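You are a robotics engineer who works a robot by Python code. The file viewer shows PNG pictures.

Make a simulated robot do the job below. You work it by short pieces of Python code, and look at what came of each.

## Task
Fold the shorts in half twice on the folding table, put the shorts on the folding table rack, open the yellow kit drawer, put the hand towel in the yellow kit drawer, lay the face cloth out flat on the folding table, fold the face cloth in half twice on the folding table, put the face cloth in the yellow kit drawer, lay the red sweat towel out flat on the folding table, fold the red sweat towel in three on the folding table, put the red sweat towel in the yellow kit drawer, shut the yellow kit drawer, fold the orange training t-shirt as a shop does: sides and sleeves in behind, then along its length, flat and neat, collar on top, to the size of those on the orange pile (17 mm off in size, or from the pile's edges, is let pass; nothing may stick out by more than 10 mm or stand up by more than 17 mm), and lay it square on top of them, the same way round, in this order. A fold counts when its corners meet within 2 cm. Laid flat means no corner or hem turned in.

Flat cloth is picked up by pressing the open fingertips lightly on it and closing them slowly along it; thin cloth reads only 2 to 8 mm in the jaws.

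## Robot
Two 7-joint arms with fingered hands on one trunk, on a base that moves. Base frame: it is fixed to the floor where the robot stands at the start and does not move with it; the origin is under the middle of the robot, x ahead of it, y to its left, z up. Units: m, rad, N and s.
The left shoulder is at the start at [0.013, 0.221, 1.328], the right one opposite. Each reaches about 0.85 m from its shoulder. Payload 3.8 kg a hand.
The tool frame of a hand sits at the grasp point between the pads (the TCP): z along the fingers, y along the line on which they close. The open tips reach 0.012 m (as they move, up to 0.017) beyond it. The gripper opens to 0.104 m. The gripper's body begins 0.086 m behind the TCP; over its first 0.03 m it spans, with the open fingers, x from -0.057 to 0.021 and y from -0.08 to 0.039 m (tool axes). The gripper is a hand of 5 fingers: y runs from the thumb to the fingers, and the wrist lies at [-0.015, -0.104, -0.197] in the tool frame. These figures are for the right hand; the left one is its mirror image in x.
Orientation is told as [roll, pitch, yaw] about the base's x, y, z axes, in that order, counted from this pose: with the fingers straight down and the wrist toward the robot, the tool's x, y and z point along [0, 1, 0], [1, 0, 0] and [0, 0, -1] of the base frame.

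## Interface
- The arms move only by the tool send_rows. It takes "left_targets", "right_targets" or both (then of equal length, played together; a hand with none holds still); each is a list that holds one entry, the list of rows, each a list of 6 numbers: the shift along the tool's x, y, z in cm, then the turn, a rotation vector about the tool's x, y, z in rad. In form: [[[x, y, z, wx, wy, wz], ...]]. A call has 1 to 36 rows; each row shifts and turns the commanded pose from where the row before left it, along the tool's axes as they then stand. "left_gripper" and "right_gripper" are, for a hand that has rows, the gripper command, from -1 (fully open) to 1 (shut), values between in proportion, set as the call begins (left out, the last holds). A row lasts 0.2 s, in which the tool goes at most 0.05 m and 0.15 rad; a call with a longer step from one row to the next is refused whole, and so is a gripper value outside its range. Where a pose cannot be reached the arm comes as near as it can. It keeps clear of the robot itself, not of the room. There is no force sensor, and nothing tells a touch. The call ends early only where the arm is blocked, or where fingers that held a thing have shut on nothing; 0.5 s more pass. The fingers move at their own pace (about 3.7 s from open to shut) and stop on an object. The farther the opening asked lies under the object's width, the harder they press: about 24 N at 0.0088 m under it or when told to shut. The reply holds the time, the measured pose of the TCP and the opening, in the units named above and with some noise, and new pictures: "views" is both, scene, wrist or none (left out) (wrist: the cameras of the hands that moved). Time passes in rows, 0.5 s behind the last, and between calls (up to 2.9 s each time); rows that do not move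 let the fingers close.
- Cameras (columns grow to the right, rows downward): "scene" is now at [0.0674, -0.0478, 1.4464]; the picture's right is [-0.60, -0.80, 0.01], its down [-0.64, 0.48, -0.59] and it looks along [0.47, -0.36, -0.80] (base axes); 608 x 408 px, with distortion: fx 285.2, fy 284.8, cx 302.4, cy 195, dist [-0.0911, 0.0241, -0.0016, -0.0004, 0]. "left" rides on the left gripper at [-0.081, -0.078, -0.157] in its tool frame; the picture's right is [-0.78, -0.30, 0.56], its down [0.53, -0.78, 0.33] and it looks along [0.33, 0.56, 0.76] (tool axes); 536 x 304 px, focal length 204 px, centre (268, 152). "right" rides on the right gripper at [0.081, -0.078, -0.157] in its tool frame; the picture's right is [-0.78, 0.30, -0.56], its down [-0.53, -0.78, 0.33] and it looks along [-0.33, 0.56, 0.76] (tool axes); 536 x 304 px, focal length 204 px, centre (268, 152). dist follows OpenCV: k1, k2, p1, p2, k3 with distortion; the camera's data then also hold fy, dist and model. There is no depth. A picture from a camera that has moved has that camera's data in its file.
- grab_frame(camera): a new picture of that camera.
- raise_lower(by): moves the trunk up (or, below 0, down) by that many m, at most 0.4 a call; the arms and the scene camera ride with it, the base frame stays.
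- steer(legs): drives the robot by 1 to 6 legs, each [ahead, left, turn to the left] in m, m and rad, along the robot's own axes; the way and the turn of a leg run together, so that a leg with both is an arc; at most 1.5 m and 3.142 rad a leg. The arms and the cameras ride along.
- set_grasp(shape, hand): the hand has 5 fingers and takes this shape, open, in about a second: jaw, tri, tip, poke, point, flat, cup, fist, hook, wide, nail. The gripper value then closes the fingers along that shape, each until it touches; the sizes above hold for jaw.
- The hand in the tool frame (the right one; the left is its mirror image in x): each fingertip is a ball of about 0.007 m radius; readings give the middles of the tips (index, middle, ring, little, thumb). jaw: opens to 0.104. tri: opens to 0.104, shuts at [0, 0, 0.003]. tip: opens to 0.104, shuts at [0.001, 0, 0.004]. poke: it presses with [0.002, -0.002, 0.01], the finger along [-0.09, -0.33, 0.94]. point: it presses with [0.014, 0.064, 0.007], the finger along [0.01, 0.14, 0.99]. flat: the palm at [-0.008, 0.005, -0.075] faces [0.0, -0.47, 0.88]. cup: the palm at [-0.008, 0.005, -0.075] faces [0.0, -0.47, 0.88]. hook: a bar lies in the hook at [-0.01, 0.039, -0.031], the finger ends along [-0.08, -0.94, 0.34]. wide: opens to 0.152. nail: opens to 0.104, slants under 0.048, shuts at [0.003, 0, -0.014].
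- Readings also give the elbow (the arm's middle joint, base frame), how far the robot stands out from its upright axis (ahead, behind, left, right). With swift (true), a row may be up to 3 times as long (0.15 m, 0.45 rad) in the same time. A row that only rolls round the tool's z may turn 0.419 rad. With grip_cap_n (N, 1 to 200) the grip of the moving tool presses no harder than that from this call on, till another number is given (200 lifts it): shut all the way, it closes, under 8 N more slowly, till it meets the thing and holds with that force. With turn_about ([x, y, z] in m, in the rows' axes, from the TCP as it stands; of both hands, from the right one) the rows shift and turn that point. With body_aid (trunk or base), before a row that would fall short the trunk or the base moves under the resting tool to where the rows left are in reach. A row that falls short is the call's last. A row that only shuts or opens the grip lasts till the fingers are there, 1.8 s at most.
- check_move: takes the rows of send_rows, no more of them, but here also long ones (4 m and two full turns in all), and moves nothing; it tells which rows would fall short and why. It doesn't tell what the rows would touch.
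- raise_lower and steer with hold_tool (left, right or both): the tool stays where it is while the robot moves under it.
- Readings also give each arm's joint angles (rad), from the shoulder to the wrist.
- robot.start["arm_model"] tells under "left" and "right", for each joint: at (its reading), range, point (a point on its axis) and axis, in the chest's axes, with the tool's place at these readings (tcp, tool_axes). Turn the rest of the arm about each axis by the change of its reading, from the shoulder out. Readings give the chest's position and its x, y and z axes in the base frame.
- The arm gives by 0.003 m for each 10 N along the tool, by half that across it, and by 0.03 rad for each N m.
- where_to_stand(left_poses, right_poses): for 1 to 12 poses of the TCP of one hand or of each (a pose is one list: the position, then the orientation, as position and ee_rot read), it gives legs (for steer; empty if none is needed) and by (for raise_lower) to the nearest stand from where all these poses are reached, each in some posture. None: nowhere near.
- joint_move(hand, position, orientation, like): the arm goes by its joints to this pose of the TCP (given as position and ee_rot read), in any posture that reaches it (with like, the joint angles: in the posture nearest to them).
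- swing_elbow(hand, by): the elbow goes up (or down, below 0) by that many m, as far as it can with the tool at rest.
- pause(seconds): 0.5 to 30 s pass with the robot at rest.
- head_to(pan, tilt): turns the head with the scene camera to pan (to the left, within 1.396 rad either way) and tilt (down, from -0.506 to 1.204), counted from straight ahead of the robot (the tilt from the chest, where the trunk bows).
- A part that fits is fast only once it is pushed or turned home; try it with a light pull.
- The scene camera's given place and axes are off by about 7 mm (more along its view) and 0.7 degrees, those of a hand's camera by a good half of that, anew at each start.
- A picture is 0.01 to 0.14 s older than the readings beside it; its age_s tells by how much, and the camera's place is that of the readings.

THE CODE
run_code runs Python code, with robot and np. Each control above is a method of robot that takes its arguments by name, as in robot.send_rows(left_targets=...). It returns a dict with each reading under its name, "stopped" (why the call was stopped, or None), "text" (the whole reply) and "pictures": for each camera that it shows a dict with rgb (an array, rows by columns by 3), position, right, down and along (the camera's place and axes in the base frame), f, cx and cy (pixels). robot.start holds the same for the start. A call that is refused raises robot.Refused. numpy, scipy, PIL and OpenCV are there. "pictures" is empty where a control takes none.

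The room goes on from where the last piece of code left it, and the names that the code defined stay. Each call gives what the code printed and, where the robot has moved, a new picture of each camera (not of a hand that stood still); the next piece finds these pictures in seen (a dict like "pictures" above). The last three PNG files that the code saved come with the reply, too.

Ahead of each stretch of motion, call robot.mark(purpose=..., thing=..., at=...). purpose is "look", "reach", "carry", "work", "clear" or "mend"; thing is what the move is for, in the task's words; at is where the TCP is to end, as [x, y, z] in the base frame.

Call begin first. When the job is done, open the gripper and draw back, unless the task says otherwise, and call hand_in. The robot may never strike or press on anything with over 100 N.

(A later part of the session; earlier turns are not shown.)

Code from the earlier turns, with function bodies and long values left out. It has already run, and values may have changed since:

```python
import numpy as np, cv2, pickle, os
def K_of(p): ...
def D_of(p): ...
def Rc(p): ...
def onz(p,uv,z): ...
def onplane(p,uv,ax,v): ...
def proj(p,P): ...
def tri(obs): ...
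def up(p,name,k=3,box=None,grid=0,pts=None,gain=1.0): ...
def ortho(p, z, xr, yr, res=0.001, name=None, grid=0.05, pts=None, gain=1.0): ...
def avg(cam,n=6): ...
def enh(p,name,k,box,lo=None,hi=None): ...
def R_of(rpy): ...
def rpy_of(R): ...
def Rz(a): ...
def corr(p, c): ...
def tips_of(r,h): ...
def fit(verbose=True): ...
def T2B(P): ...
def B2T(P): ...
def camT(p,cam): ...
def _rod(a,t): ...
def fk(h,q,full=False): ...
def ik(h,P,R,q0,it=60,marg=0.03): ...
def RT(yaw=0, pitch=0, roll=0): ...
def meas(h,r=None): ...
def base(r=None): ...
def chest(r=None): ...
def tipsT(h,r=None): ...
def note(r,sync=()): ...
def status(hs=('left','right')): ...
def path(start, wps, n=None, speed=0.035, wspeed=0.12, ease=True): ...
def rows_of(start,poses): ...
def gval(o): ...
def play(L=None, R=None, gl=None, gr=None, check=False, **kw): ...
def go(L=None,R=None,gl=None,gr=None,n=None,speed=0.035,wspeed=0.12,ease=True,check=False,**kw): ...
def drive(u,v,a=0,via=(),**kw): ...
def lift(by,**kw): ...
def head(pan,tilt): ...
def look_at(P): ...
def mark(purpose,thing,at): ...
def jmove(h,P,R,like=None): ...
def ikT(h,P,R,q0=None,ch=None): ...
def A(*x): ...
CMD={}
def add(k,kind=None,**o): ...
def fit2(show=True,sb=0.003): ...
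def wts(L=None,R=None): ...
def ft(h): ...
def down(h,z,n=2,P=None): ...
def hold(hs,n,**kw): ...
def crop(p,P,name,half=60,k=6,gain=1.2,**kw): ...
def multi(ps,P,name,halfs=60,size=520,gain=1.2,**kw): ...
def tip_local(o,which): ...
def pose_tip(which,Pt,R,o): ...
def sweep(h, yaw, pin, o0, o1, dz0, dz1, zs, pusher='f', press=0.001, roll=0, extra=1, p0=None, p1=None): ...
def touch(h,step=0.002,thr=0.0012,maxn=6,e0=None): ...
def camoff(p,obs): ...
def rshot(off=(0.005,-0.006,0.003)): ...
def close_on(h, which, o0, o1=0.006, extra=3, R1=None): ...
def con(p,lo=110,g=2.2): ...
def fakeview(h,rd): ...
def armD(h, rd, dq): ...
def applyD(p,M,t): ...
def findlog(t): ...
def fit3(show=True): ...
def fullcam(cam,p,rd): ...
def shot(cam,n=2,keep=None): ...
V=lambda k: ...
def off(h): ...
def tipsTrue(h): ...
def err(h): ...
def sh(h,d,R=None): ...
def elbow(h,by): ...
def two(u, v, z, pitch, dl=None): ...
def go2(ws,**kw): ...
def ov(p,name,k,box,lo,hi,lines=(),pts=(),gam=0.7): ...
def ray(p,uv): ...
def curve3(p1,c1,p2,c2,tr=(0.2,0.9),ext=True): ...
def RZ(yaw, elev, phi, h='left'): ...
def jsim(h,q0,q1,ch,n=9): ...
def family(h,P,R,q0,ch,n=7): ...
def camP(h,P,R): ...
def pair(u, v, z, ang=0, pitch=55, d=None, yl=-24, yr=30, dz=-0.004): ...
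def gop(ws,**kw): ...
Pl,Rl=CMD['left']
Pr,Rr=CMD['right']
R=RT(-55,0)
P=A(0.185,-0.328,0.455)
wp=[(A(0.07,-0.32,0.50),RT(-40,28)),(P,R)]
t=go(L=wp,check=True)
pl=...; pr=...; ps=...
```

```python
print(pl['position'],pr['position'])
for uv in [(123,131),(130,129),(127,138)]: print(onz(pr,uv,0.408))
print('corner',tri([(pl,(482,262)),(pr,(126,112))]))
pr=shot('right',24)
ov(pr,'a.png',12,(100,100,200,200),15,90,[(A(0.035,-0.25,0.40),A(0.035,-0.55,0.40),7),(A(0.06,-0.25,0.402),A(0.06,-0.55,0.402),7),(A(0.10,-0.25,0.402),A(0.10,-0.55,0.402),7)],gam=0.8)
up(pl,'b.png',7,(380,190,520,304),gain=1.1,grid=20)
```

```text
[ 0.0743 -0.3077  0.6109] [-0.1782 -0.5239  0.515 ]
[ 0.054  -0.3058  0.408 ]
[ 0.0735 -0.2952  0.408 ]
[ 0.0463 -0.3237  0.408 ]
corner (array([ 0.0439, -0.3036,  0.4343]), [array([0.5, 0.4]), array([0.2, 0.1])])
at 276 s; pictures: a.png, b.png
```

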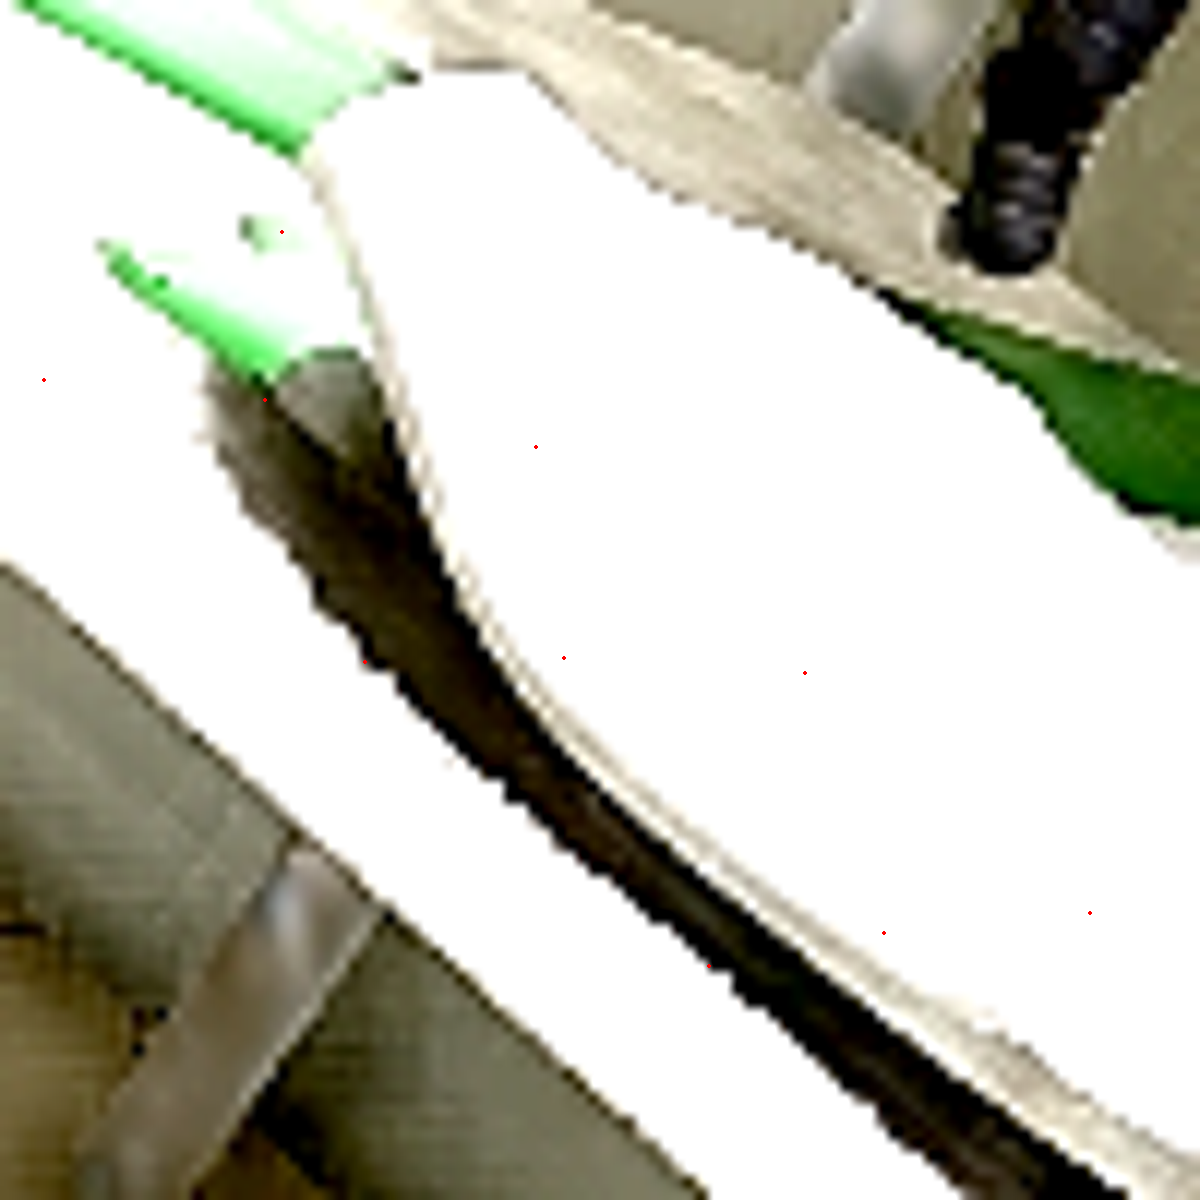

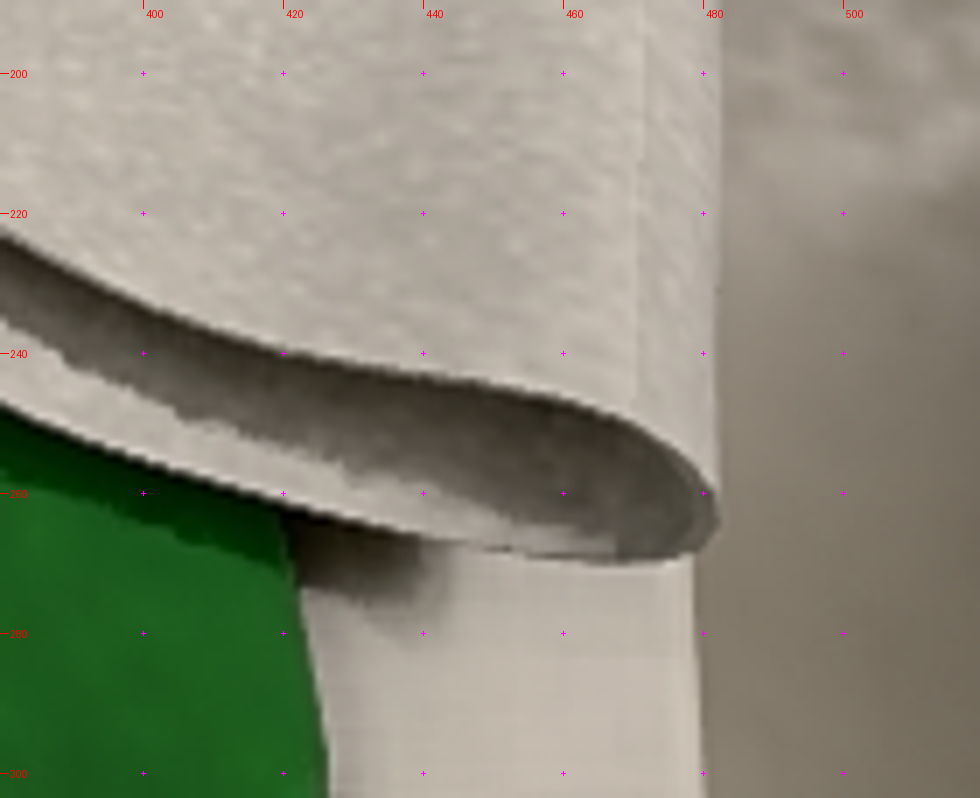

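```python
R=RT(-57,2.5); y=R[:,1]
Pth=A(0.165,-0.3005,0); P=Pth+0.037*y; P[2]=0.429
go(L=[(P,R)],n=4); print(err('left'))
print(touch('left')); status(['left']); print(tipsT('left'))
P=CMD['left'][0].copy(); d=A(y[0],y[1],0)
play(L=[(P-d*s,R) for s in (0.001,0.004,0.007,0.010,0.0125,0.014,0.014)],gl=gval(0.03))
status(['left']); print(tipsT('left'))
pl=shot('left',8); up(pl,'a.png',4,(180,60,460,304),gain=1.3,grid=20)
```

```text
[ 0.3 -0.3  0.8]
left cmd z 0.4270 err mm [ 0.  -0.1  0.4] rot [ 0.001  0.001 -0.003] open 0.0584 tips z [0.418  0.4177 0.4222 0.4338 0.4158] tool z [ 0.004   0.0043 -0.0002 -0.0118  0.003 ]
left cmd z 0.4250 err mm [ 0.1 -0.3  0.7] rot [-0.001  0.001 -0.003] open 0.0586 tips z [0.4163 0.416  0.4205 0.4321 0.414 ] tool z [ 0.004   0.0043 -0.0002 -0.0118  0.003 ]
left cmd z 0.4230 err mm [-0.1 -0.6  0.9] rot [-0.001  0.001 -0.003] open 0.0588 tips z [0.4145 0.4142 0.4187 0.4303 0.4122] tool z [ 0.004   0.0043 -0.0002 -0.0118  0.003 ]
left cmd z 0.4210 err mm [ 0.  -1.1  1.4] rot [-0.003  0.    -0.004] open 0.0596 tips z [0.4131 0.4128 0.4173 0.4289 0.4107] tool z [ 0.004   0.0043 -0.0002 -0.0118  0.0029]
left cmd z 0.4190 err mm [ 0.7 -0.7  3.1] rot [-0.006 -0.001 -0.003] open 0.0638 tips z [0.4115 0.4126 0.4171 0.4287 0.4088] tool z [ 0.0054  0.0043 -0.0002 -0.0118  0.0044]
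True
t 280.0 base [-0.5127 -0.3853  0.0035] chest [-0.4004 -0.3848  0.9017] trunk [-0.009, 0.448] out [0.77, 0.35, 0.38, 0.53]
  left [ 0.1858 -0.3322  0.4221] err [ 0.7136 -0.7018  3.1   ] mm [-0.006 -0.001 -0.003] open 0.0638 q [1.587, 0.407, -1.548, 0.99, 1.714, -0.56, -0.668] elb [-0.1214 -0.0742  0.748 ]
[[ 0.2005 -0.3668  0.4185]
 [ 0.2149 -0.3579  0.4196]
 [ 0.2292 -0.3494  0.4241]
 [ 0.2415 -0.342   0.4357]
 [ 0.165  -0.3007  0.4158]]
t 282.1 base [-0.5127 -0.3853  0.0035] chest [-0.4002 -0.3849  0.9016] trunk [-0.009, 0.448] out [0.76, 0.35, 0.39, 0.53]
  left [ 0.1787 -0.3215  0.4221] err [ 1.1383 -1.7568  3.1   ] mm [-0.006 -0.004 -0.002] open 0.0194 q [1.583, 0.456, -1.552, 1.051, 1.696, -0.552, -0.649] elb [-0.1263 -0.0602  0.7489]
[[ 0.1834 -0.3408  0.4191]
 [ 0.1961 -0.3288  0.4195]
 [ 0.2091 -0.3162  0.4226]
 [ 0.2219 -0.3094  0.435 ]
 [ 0.17   -0.3074  0.4181]]
at 282 s; pictures: scene, left, a.png
```

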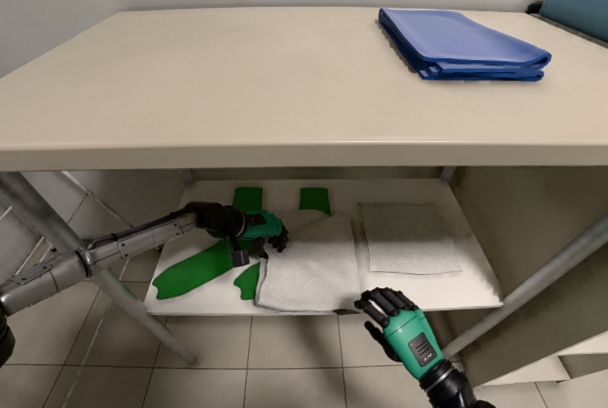

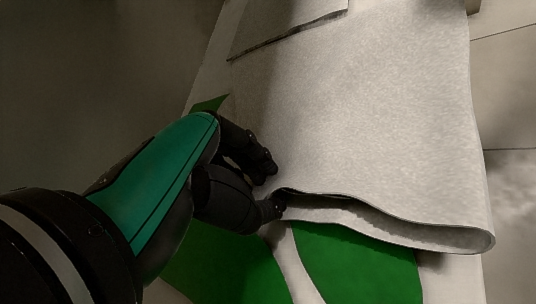

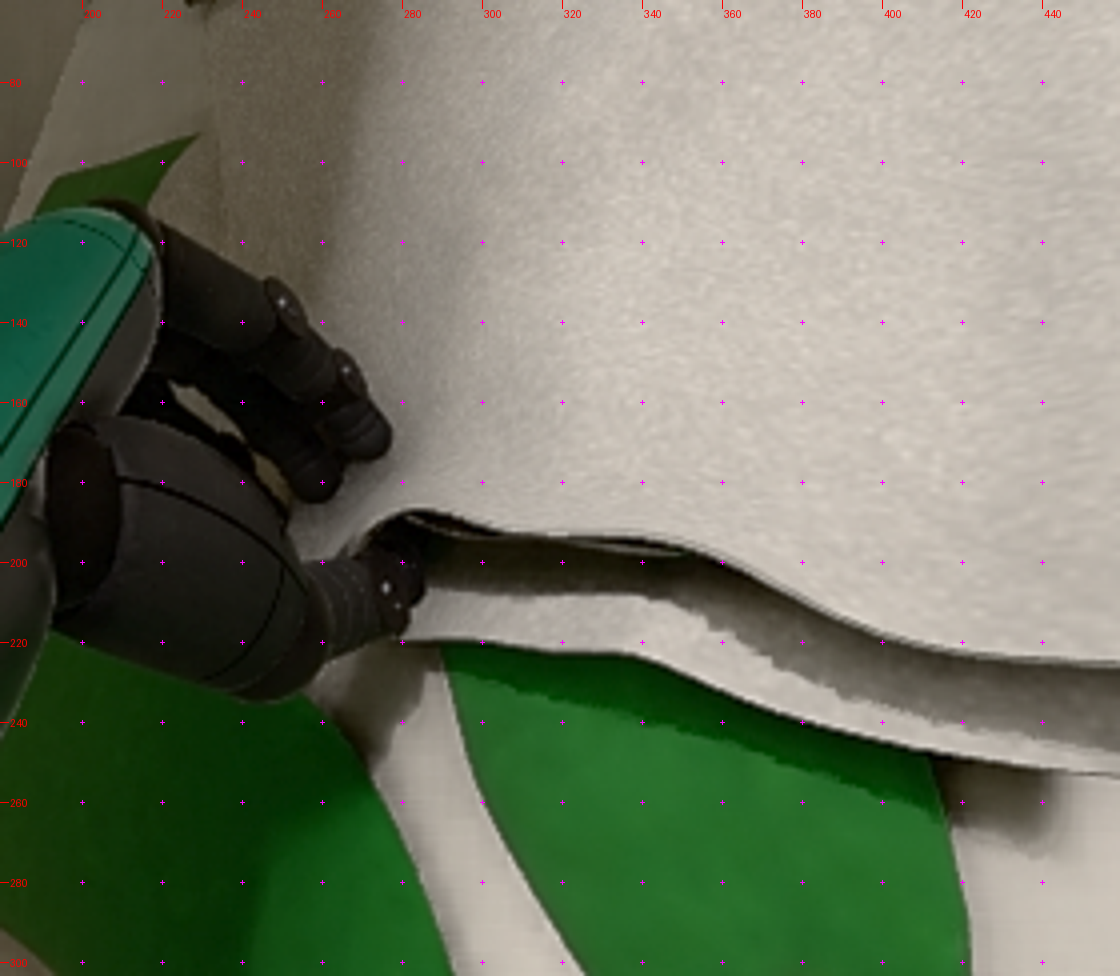

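```python
P,R=CMD['left']
mark('clear','shorts',P+A(-0.03,0.045,0.06))
go(L=[(P+A(0,0.002,0.008),R),(P+A(-0.004,0.016,0.016),R),(P+A(0.0,0.045,0.06),R)],n=8)
pl=shot('left',10); ps=shot('scene',8); pr=shot('right',8)
ortho(pl,0.413,(0.02,0.34),(-0.46,-0.24),0.0003,'b.png',0.02,gain=1.3); ortho(ps,0.413,(0.0,0.45),(-0.62,-0.18),0.0005,'a.png',0.05,gain=1.3)
```

```text
at 284 s; pictures: scene, left, b.png, a.png
```

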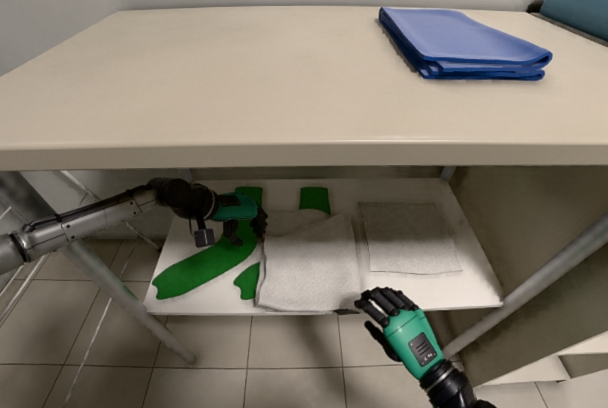

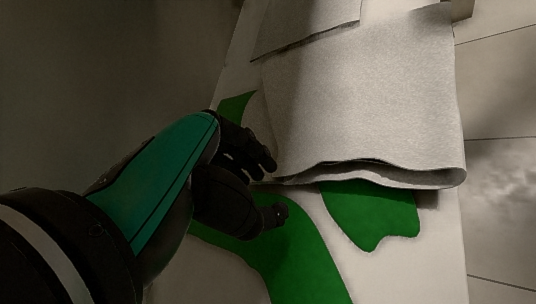

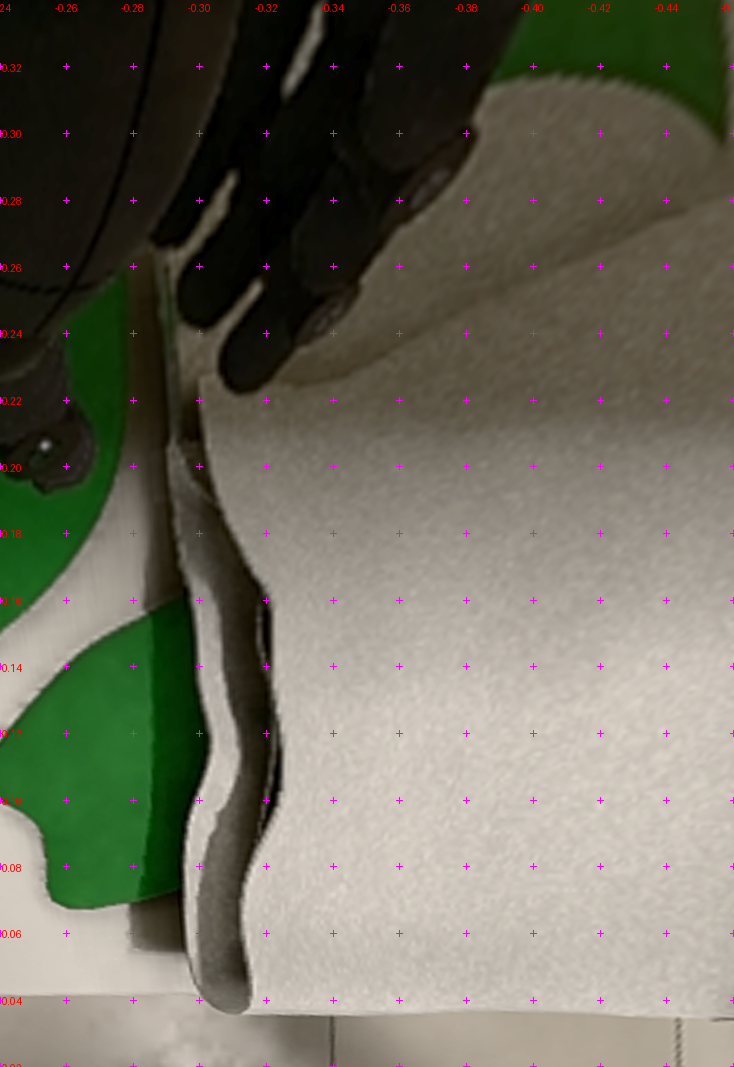

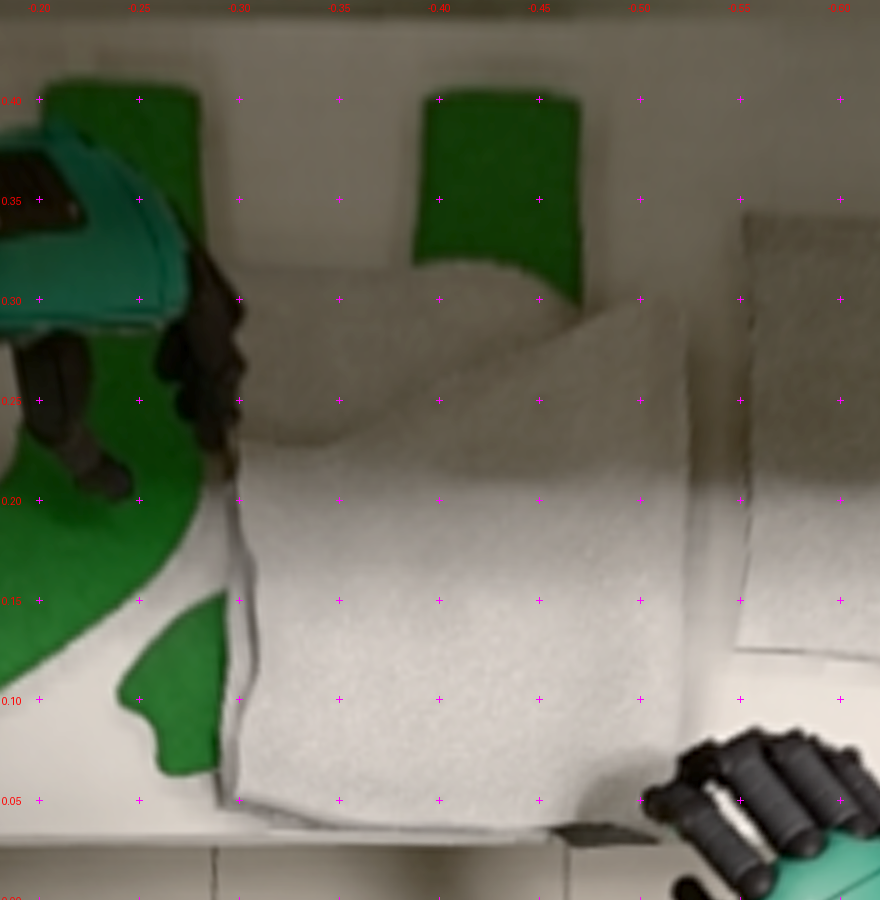

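```python
R=RT(-25,1.0); y=R[:,1]
Pth=A(0.137,-0.3035,0); P=Pth+0.037*y; P[2]=0.4225
mark('work','shorts',P)
wp=[(P+A(0,0.012,0.035),R),(P+A(0,0.002,0.010),R),(P,R)]
t=go(L=wp,check=True)
if 'every row' in t:
    go(L=wp,gl=gval(0.058),n=10); status(['left']); print(tipsT('left'))
    if err('left')[2]<1.5: down('left',0.4205)
    P=CMD['left'][0].copy(); d=A(y[0],y[1],0)
    play(L=[(P-d*s,R) for s in (0.001,0.004,0.007,0.009,0.0095,0.0095)],gl=gval(0.040))
    status(['left']); print(tipsT('left'))
    P=CMD['left'][0].copy()
    mark('clear','shorts',P+A(-0.03,0.045,0.06))
    go(L=[(P+A(0,0.002,0.008),R),(P+A(-0.002,0.014,0.018),R),(P+A(-0.03,0.05,0.07),R)],n=8)
    pl=shot('left',10); ps=shot('scene',8)
    ortho(pl,0.415,(0.02,0.34),(-0.46,-0.24),0.0003,'b.png',0.02,gain=1.3); ortho(ps,0.415,(0.0,0.45),(-0.62,-0.18),0.0005,'a.png',0.05,gain=1.3)
```

```text
check: every row is in reach
left fingertips at the last pose, as now bent (base frame): [[0.635, -0.217, 0.419], [0.64, -0.2, 0.419], [0.644, -0.184, 0.423], [0.65, -0.17, 0.435], [0.594, -0.199, 0.419]]
t 286.5 base [-0.5127 -0.3853  0.0035] chest [-0.3998 -0.3848  0.9011] trunk [-0.009, 0.448] out [0.76, 0.35, 0.41, 0.53]
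  left [ 0.1706 -0.3194  0.4231] err [ 0.0639 -0.2952  0.6   ] mm [-0.004  0.    -0.001] open 0.0576 q [1.634, 0.511, -1.691, 1.323, 0.74, -0.6, 0.803] elb [-0.1274 -0.0447  0.7601]
[[ 0.1995 -0.3399  0.4196]
 [ 0.2082 -0.3244  0.4196]
 [ 0.2161 -0.3101  0.424 ]
 [ 0.2226 -0.2974  0.4361]
 [ 0.1363 -0.3036  0.4196]]
left cmd z 0.4205 err mm [0.2 0.2 1.2] rot [-0.004  0.    -0.001] open 0.0576 tips z [0.4113 0.4112 0.4156 0.4277 0.4112] tool z [ 0.0041  0.0041 -0.0003 -0.0124  0.0028]
t 290.0 base [-0.5127 -0.3853  0.0035] chest [-0.3999 -0.3849  0.9011] trunk [-0.009, 0.448] out [0.74, 0.35, 0.42, 0.53]
  left [ 0.1629 -0.3157  0.4225] err [ 0.9986 -0.5529  2.    ] mm [-0.007 -0.004  0.001] open 0.0208 q [1.621, 0.541, -1.684, 1.367, 0.705, -0.607, 0.829] elb [-0.1314 -0.037   0.759 ]
[[ 0.1775 -0.3287  0.4187]
 [ 0.1832 -0.312   0.4184]
 [ 0.1863 -0.2952  0.4212]
 [ 0.1932 -0.2818  0.4347]
 [ 0.1467 -0.3075  0.4192]]
at 292 s; pictures: scene, left, b.png, a.png
```

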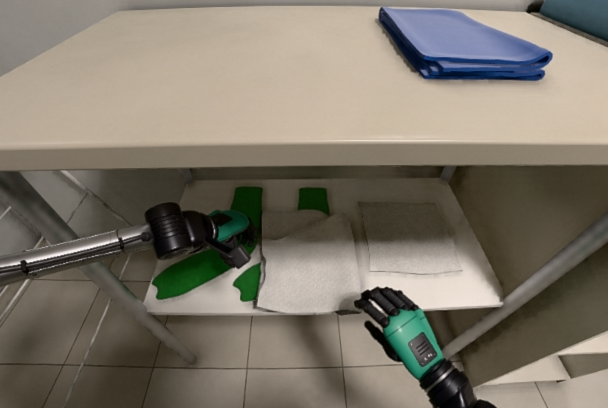

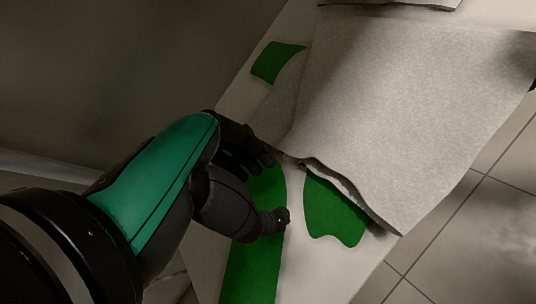

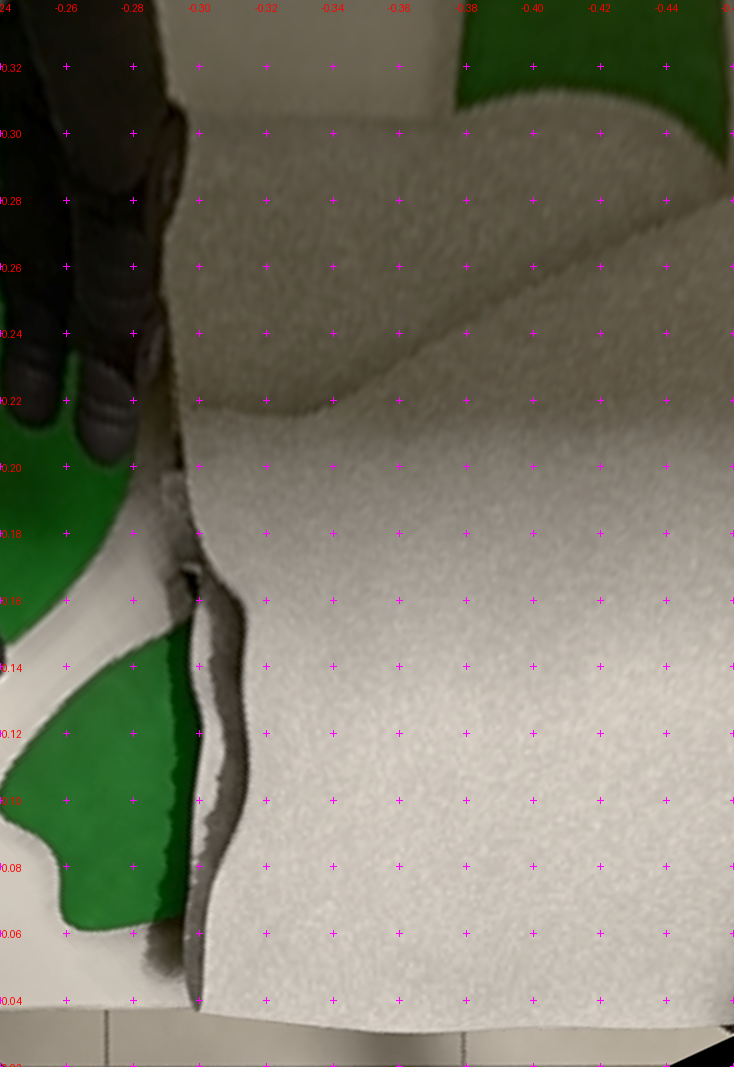

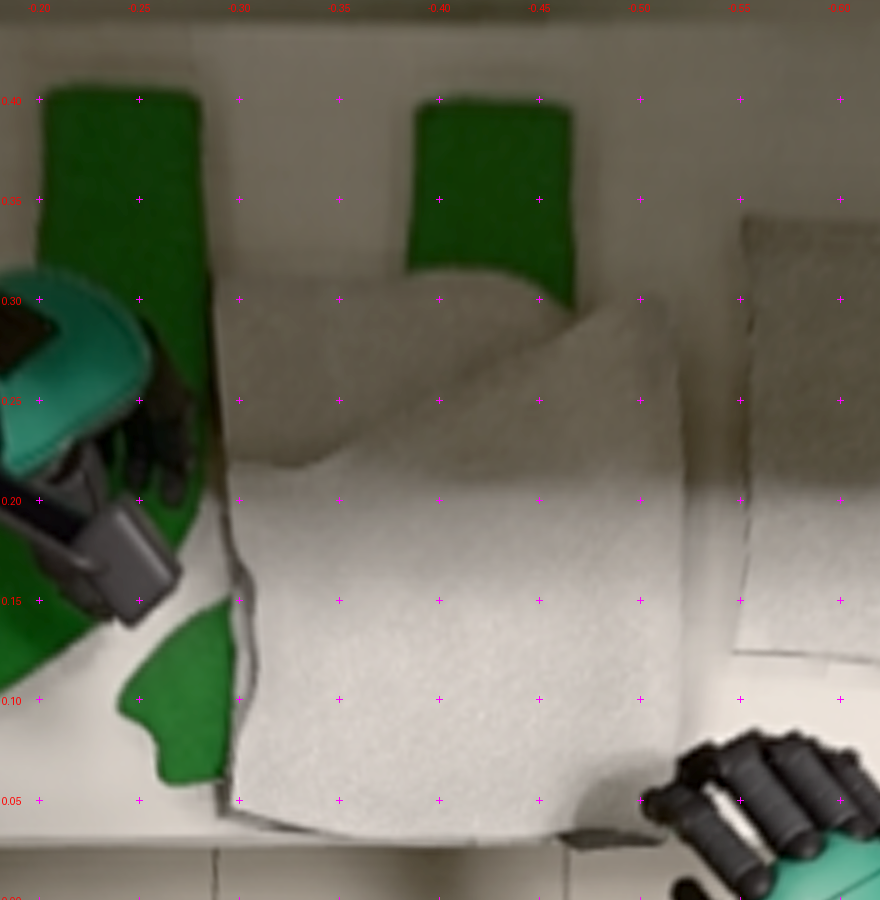

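```python
pl=shot('left',24)
ov(pl,'a.png',12,(255,115,345,195),10,130,gam=0.9)
print(pl['position'])
```

```text
[ 0.0225 -0.3017  0.6446]
at 292 s; pictures: a.png
```

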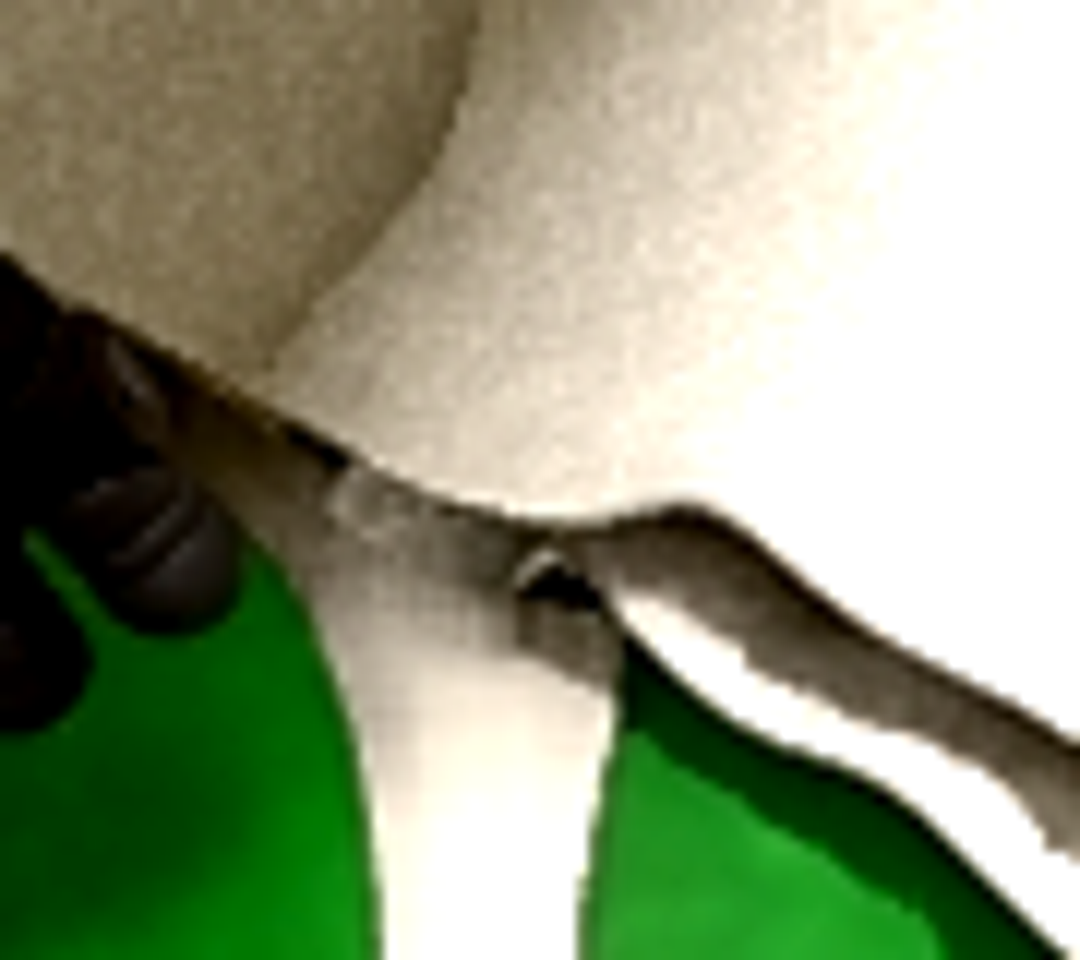

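```python
mark('clear','shorts',A(-0.04,-0.26,0.62))
L=[(A(0.03,-0.265,0.56),RT(-18,22)),(A(-0.04,-0.26,0.62),RT(-10,45))]; Rr=[(A(-0.02,-0.52,0.55),RT(20,48)),(A(-0.04,-0.53,0.62),RT(10,45))]
t=go(L=L,R=Rr,check=True)
if 'every row' in t:
    go(L=L,R=Rr,n=9); status()
    mark('reach','yellow kit drawer',A(-0.25,-0.85,0.62))
    drive(-0.76,-0.70,0,via=[(-0.66,-0.42,0)])
    look_at(A(-0.05,-1.03,0.60)); status()
    ps=shot('scene',8,keep='cab1'); pr=shot('right',6,keep='cab1R'); pl=shot('left',6,keep='cab1L')
    up(ps,'a.png',2.5,grid=20,gain=1.2); up(pr,'b.png',2,gain=1.2)
```

```text
check: left hand would fall short: row 7, 8, 9 (row 7: joint 4 at its end (1 is at the shoulder); short by 0.014 m and 0.052 rad; the last pose is in reach with the trunk moved by 0.05 m; with body_aid the robot looks for a place from which the rows are in reach)
right hand would fall short: row 8, 9 (row 8: joint 4 at its end (1 is at the shoulder); short by 0.015 m and 0.035 rad; the last pose is in reach with the trunk moved by 0.05 m; with body_aid the robot looks for a place from which the rows are in reach)
left fingertips at the last pose, as now bent (base frame): [[0.42, -0.189, 0.636], [0.42, -0.172, 0.636], [0.418, -0.155, 0.64], [0.411, -0.14, 0.65], [0.38, -0.182, 0.598]]
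right fingertips at the last pose, as now bent (base frame): [[0.46, -0.435, 0.634], [0.467, -0.451, 0.635], [0.47, -0.468, 0.637], [0.468, -0.484, 0.648], [0.428, -0.453, 0.6]]
at 292 s; pictures: scene
```

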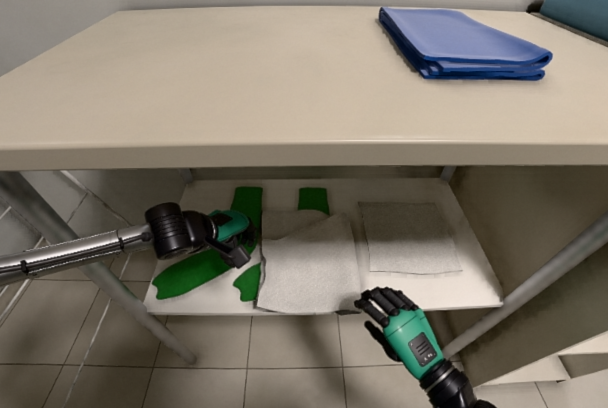

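```python
L=[(A(0.05,-0.26,0.58),RT(-12,42))]; Rr=[(A(0.04,-0.52,0.56),RT(15,50))]
t=go(L=L,R=Rr,check=True)
if 'every row' in t:
    go(L=L,R=Rr,n=8); status()
    mark('look','yellow kit drawer',A(-0.25,-0.85,0.56))
    drive(-0.82,-0.72,0,via=[(-0.76,-0.50,0)])
    look_at(A(-0.05,-1.03,0.62)); status()
    ps=shot('scene',8,keep='cab1'); pr=shot('right',6,keep='cab1R'); pl=shot('left',6,keep='cab1L')
    up(ps,'a.png',2.5,grid=20,gain=1.2); up(pr,'b.png',2,gain=1.2)
```

```text
check: every row is in reach
left fingertips at the last pose, as now bent (base frame): [[0.509, -0.174, 0.595], [0.51, -0.157, 0.595], [0.509, -0.14, 0.599], [0.503, -0.126, 0.609], [0.468, -0.167, 0.559]]
right fingertips at the last pose, as now bent (base frame): [[0.535, -0.411, 0.575], [0.543, -0.426, 0.576], [0.548, -0.443, 0.578], [0.546, -0.459, 0.588], [0.508, -0.43, 0.538]]
t 294.2 base [-0.5127 -0.3853  0.0035] chest [-0.3998 -0.3848  0.9015] trunk [-0.009, 0.448] out [0.6, 0.35, 0.54, 0.53]
  left [ 0.0501 -0.2605  0.5808] err [ 0.1381 -0.5377  0.8   ] mm [ 0.     0.    -0.001] open 0.0398 q [1.196, 1.119, -1.482, 2.286, -0.716, -1.014, 1.765] elb [-0.2693  0.0873  0.764 ]
  right [ 0.0401 -0.5194  0.5598] err [ 0.0725  0.617  -0.2   ] mm [ 0.002  0.002 -0.001] open 0.0342 q [0.403, 0.988, -0.763, 2.19, 1.958, 0.707, -1.297] elb [-0.3617 -0.8385  0.7029]
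t 298.9 base [-0.8235 -0.7275 -0.0025] chest [-0.7099 -0.7255  0.9014] trunk [-0.009, 0.447] out [0.6, 0.38, 0.54, 0.53]
  left [-0.2586 -0.6068  0.5809] err [-0.2343 -0.7714  0.6   ] mm [ 0.001 -0.    -0.002] open 0.0398 q [1.196, 1.119, -1.482, 2.286, -0.714, -1.014, 1.765] elb [-0.5736 -0.2551  0.7641]
  right [-0.272  -0.8658  0.5596] err [-0.1527 -0.887   0.1   ] mm [ 0.001 -0.002 -0.003] open 0.0342 q [0.401, 0.988, -0.763, 2.19, 1.958, 0.707, -1.295] elb [-0.6771 -1.1788  0.703 ]
at 299 s; pictures: scene, right, left, a.png, b.png
```

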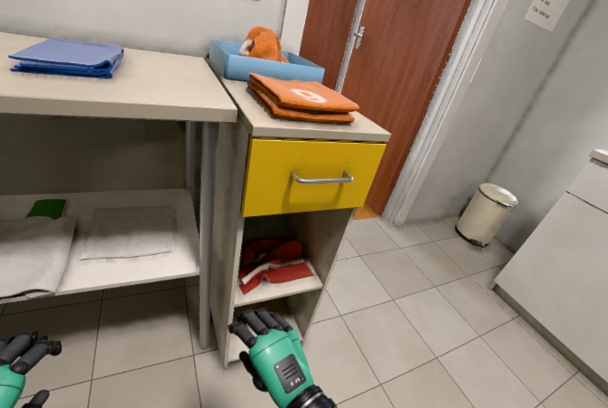

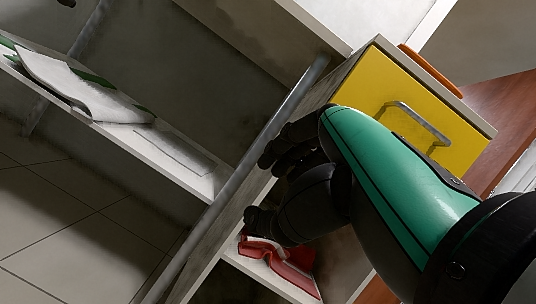

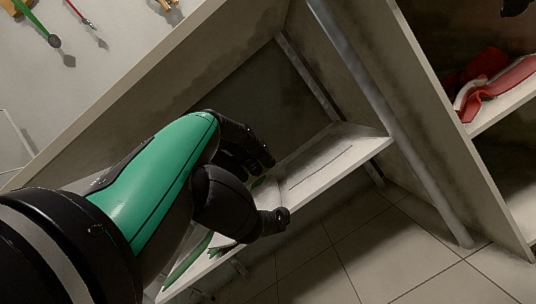

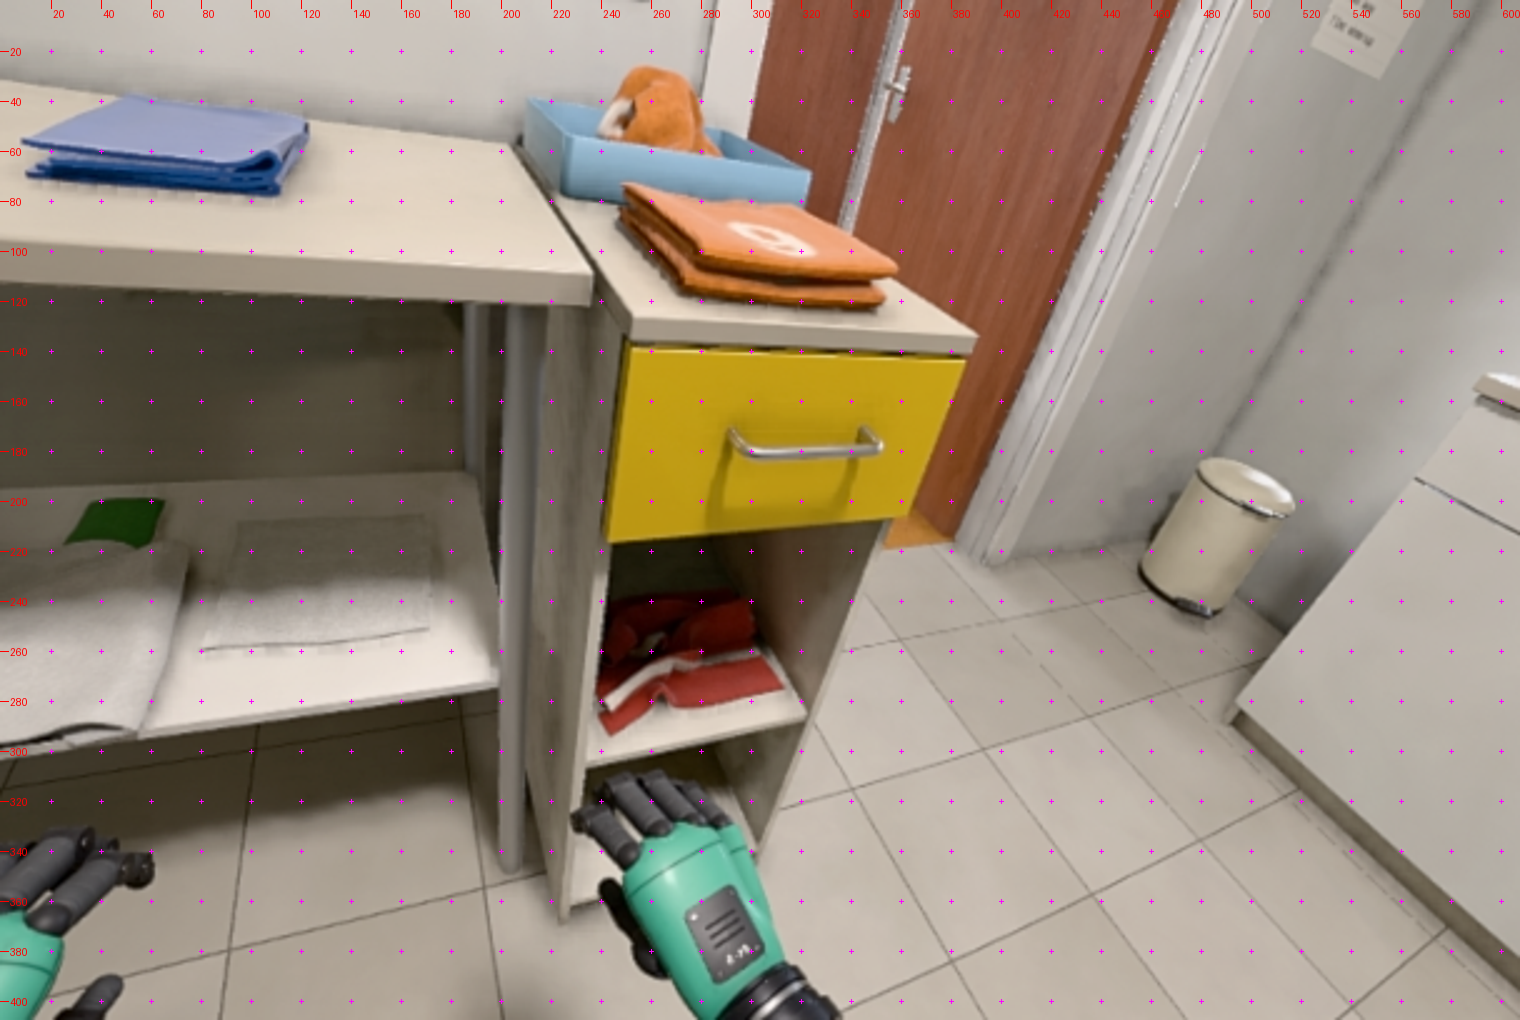

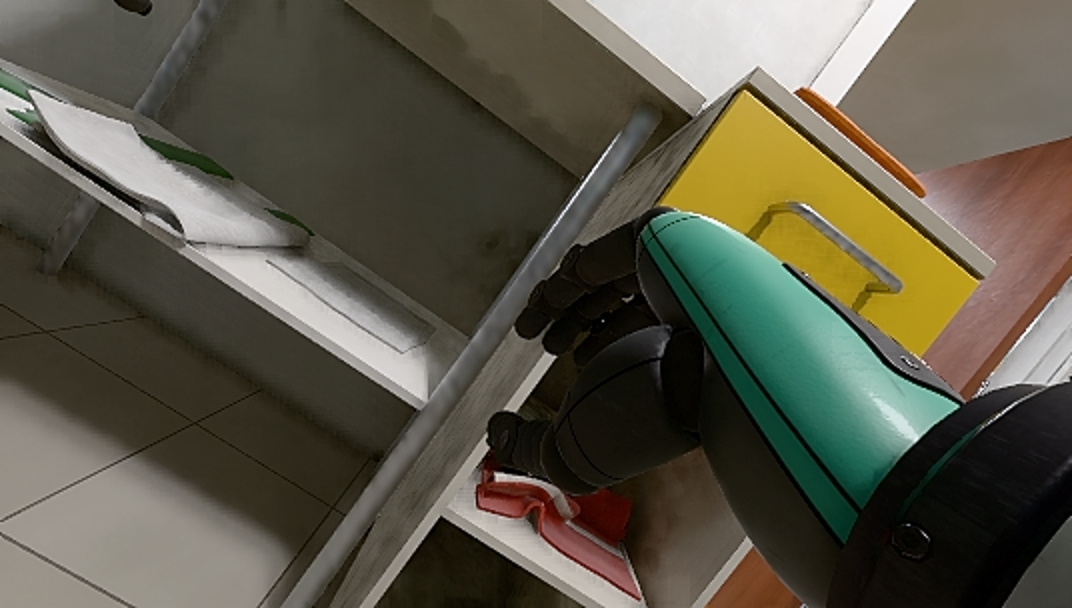

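```python
up(ps,'a.png',6,(220,110,410,310),grid=10,gain=1.3); up(pr,'b.png',6,(320,20,510,200),grid=10,gain=1.2); up(pl,'c.png',7,(400,0,536,170),grid=10,gain=1.5)
```

```text
at 299 s; pictures: a.png, b.png, c.png
```

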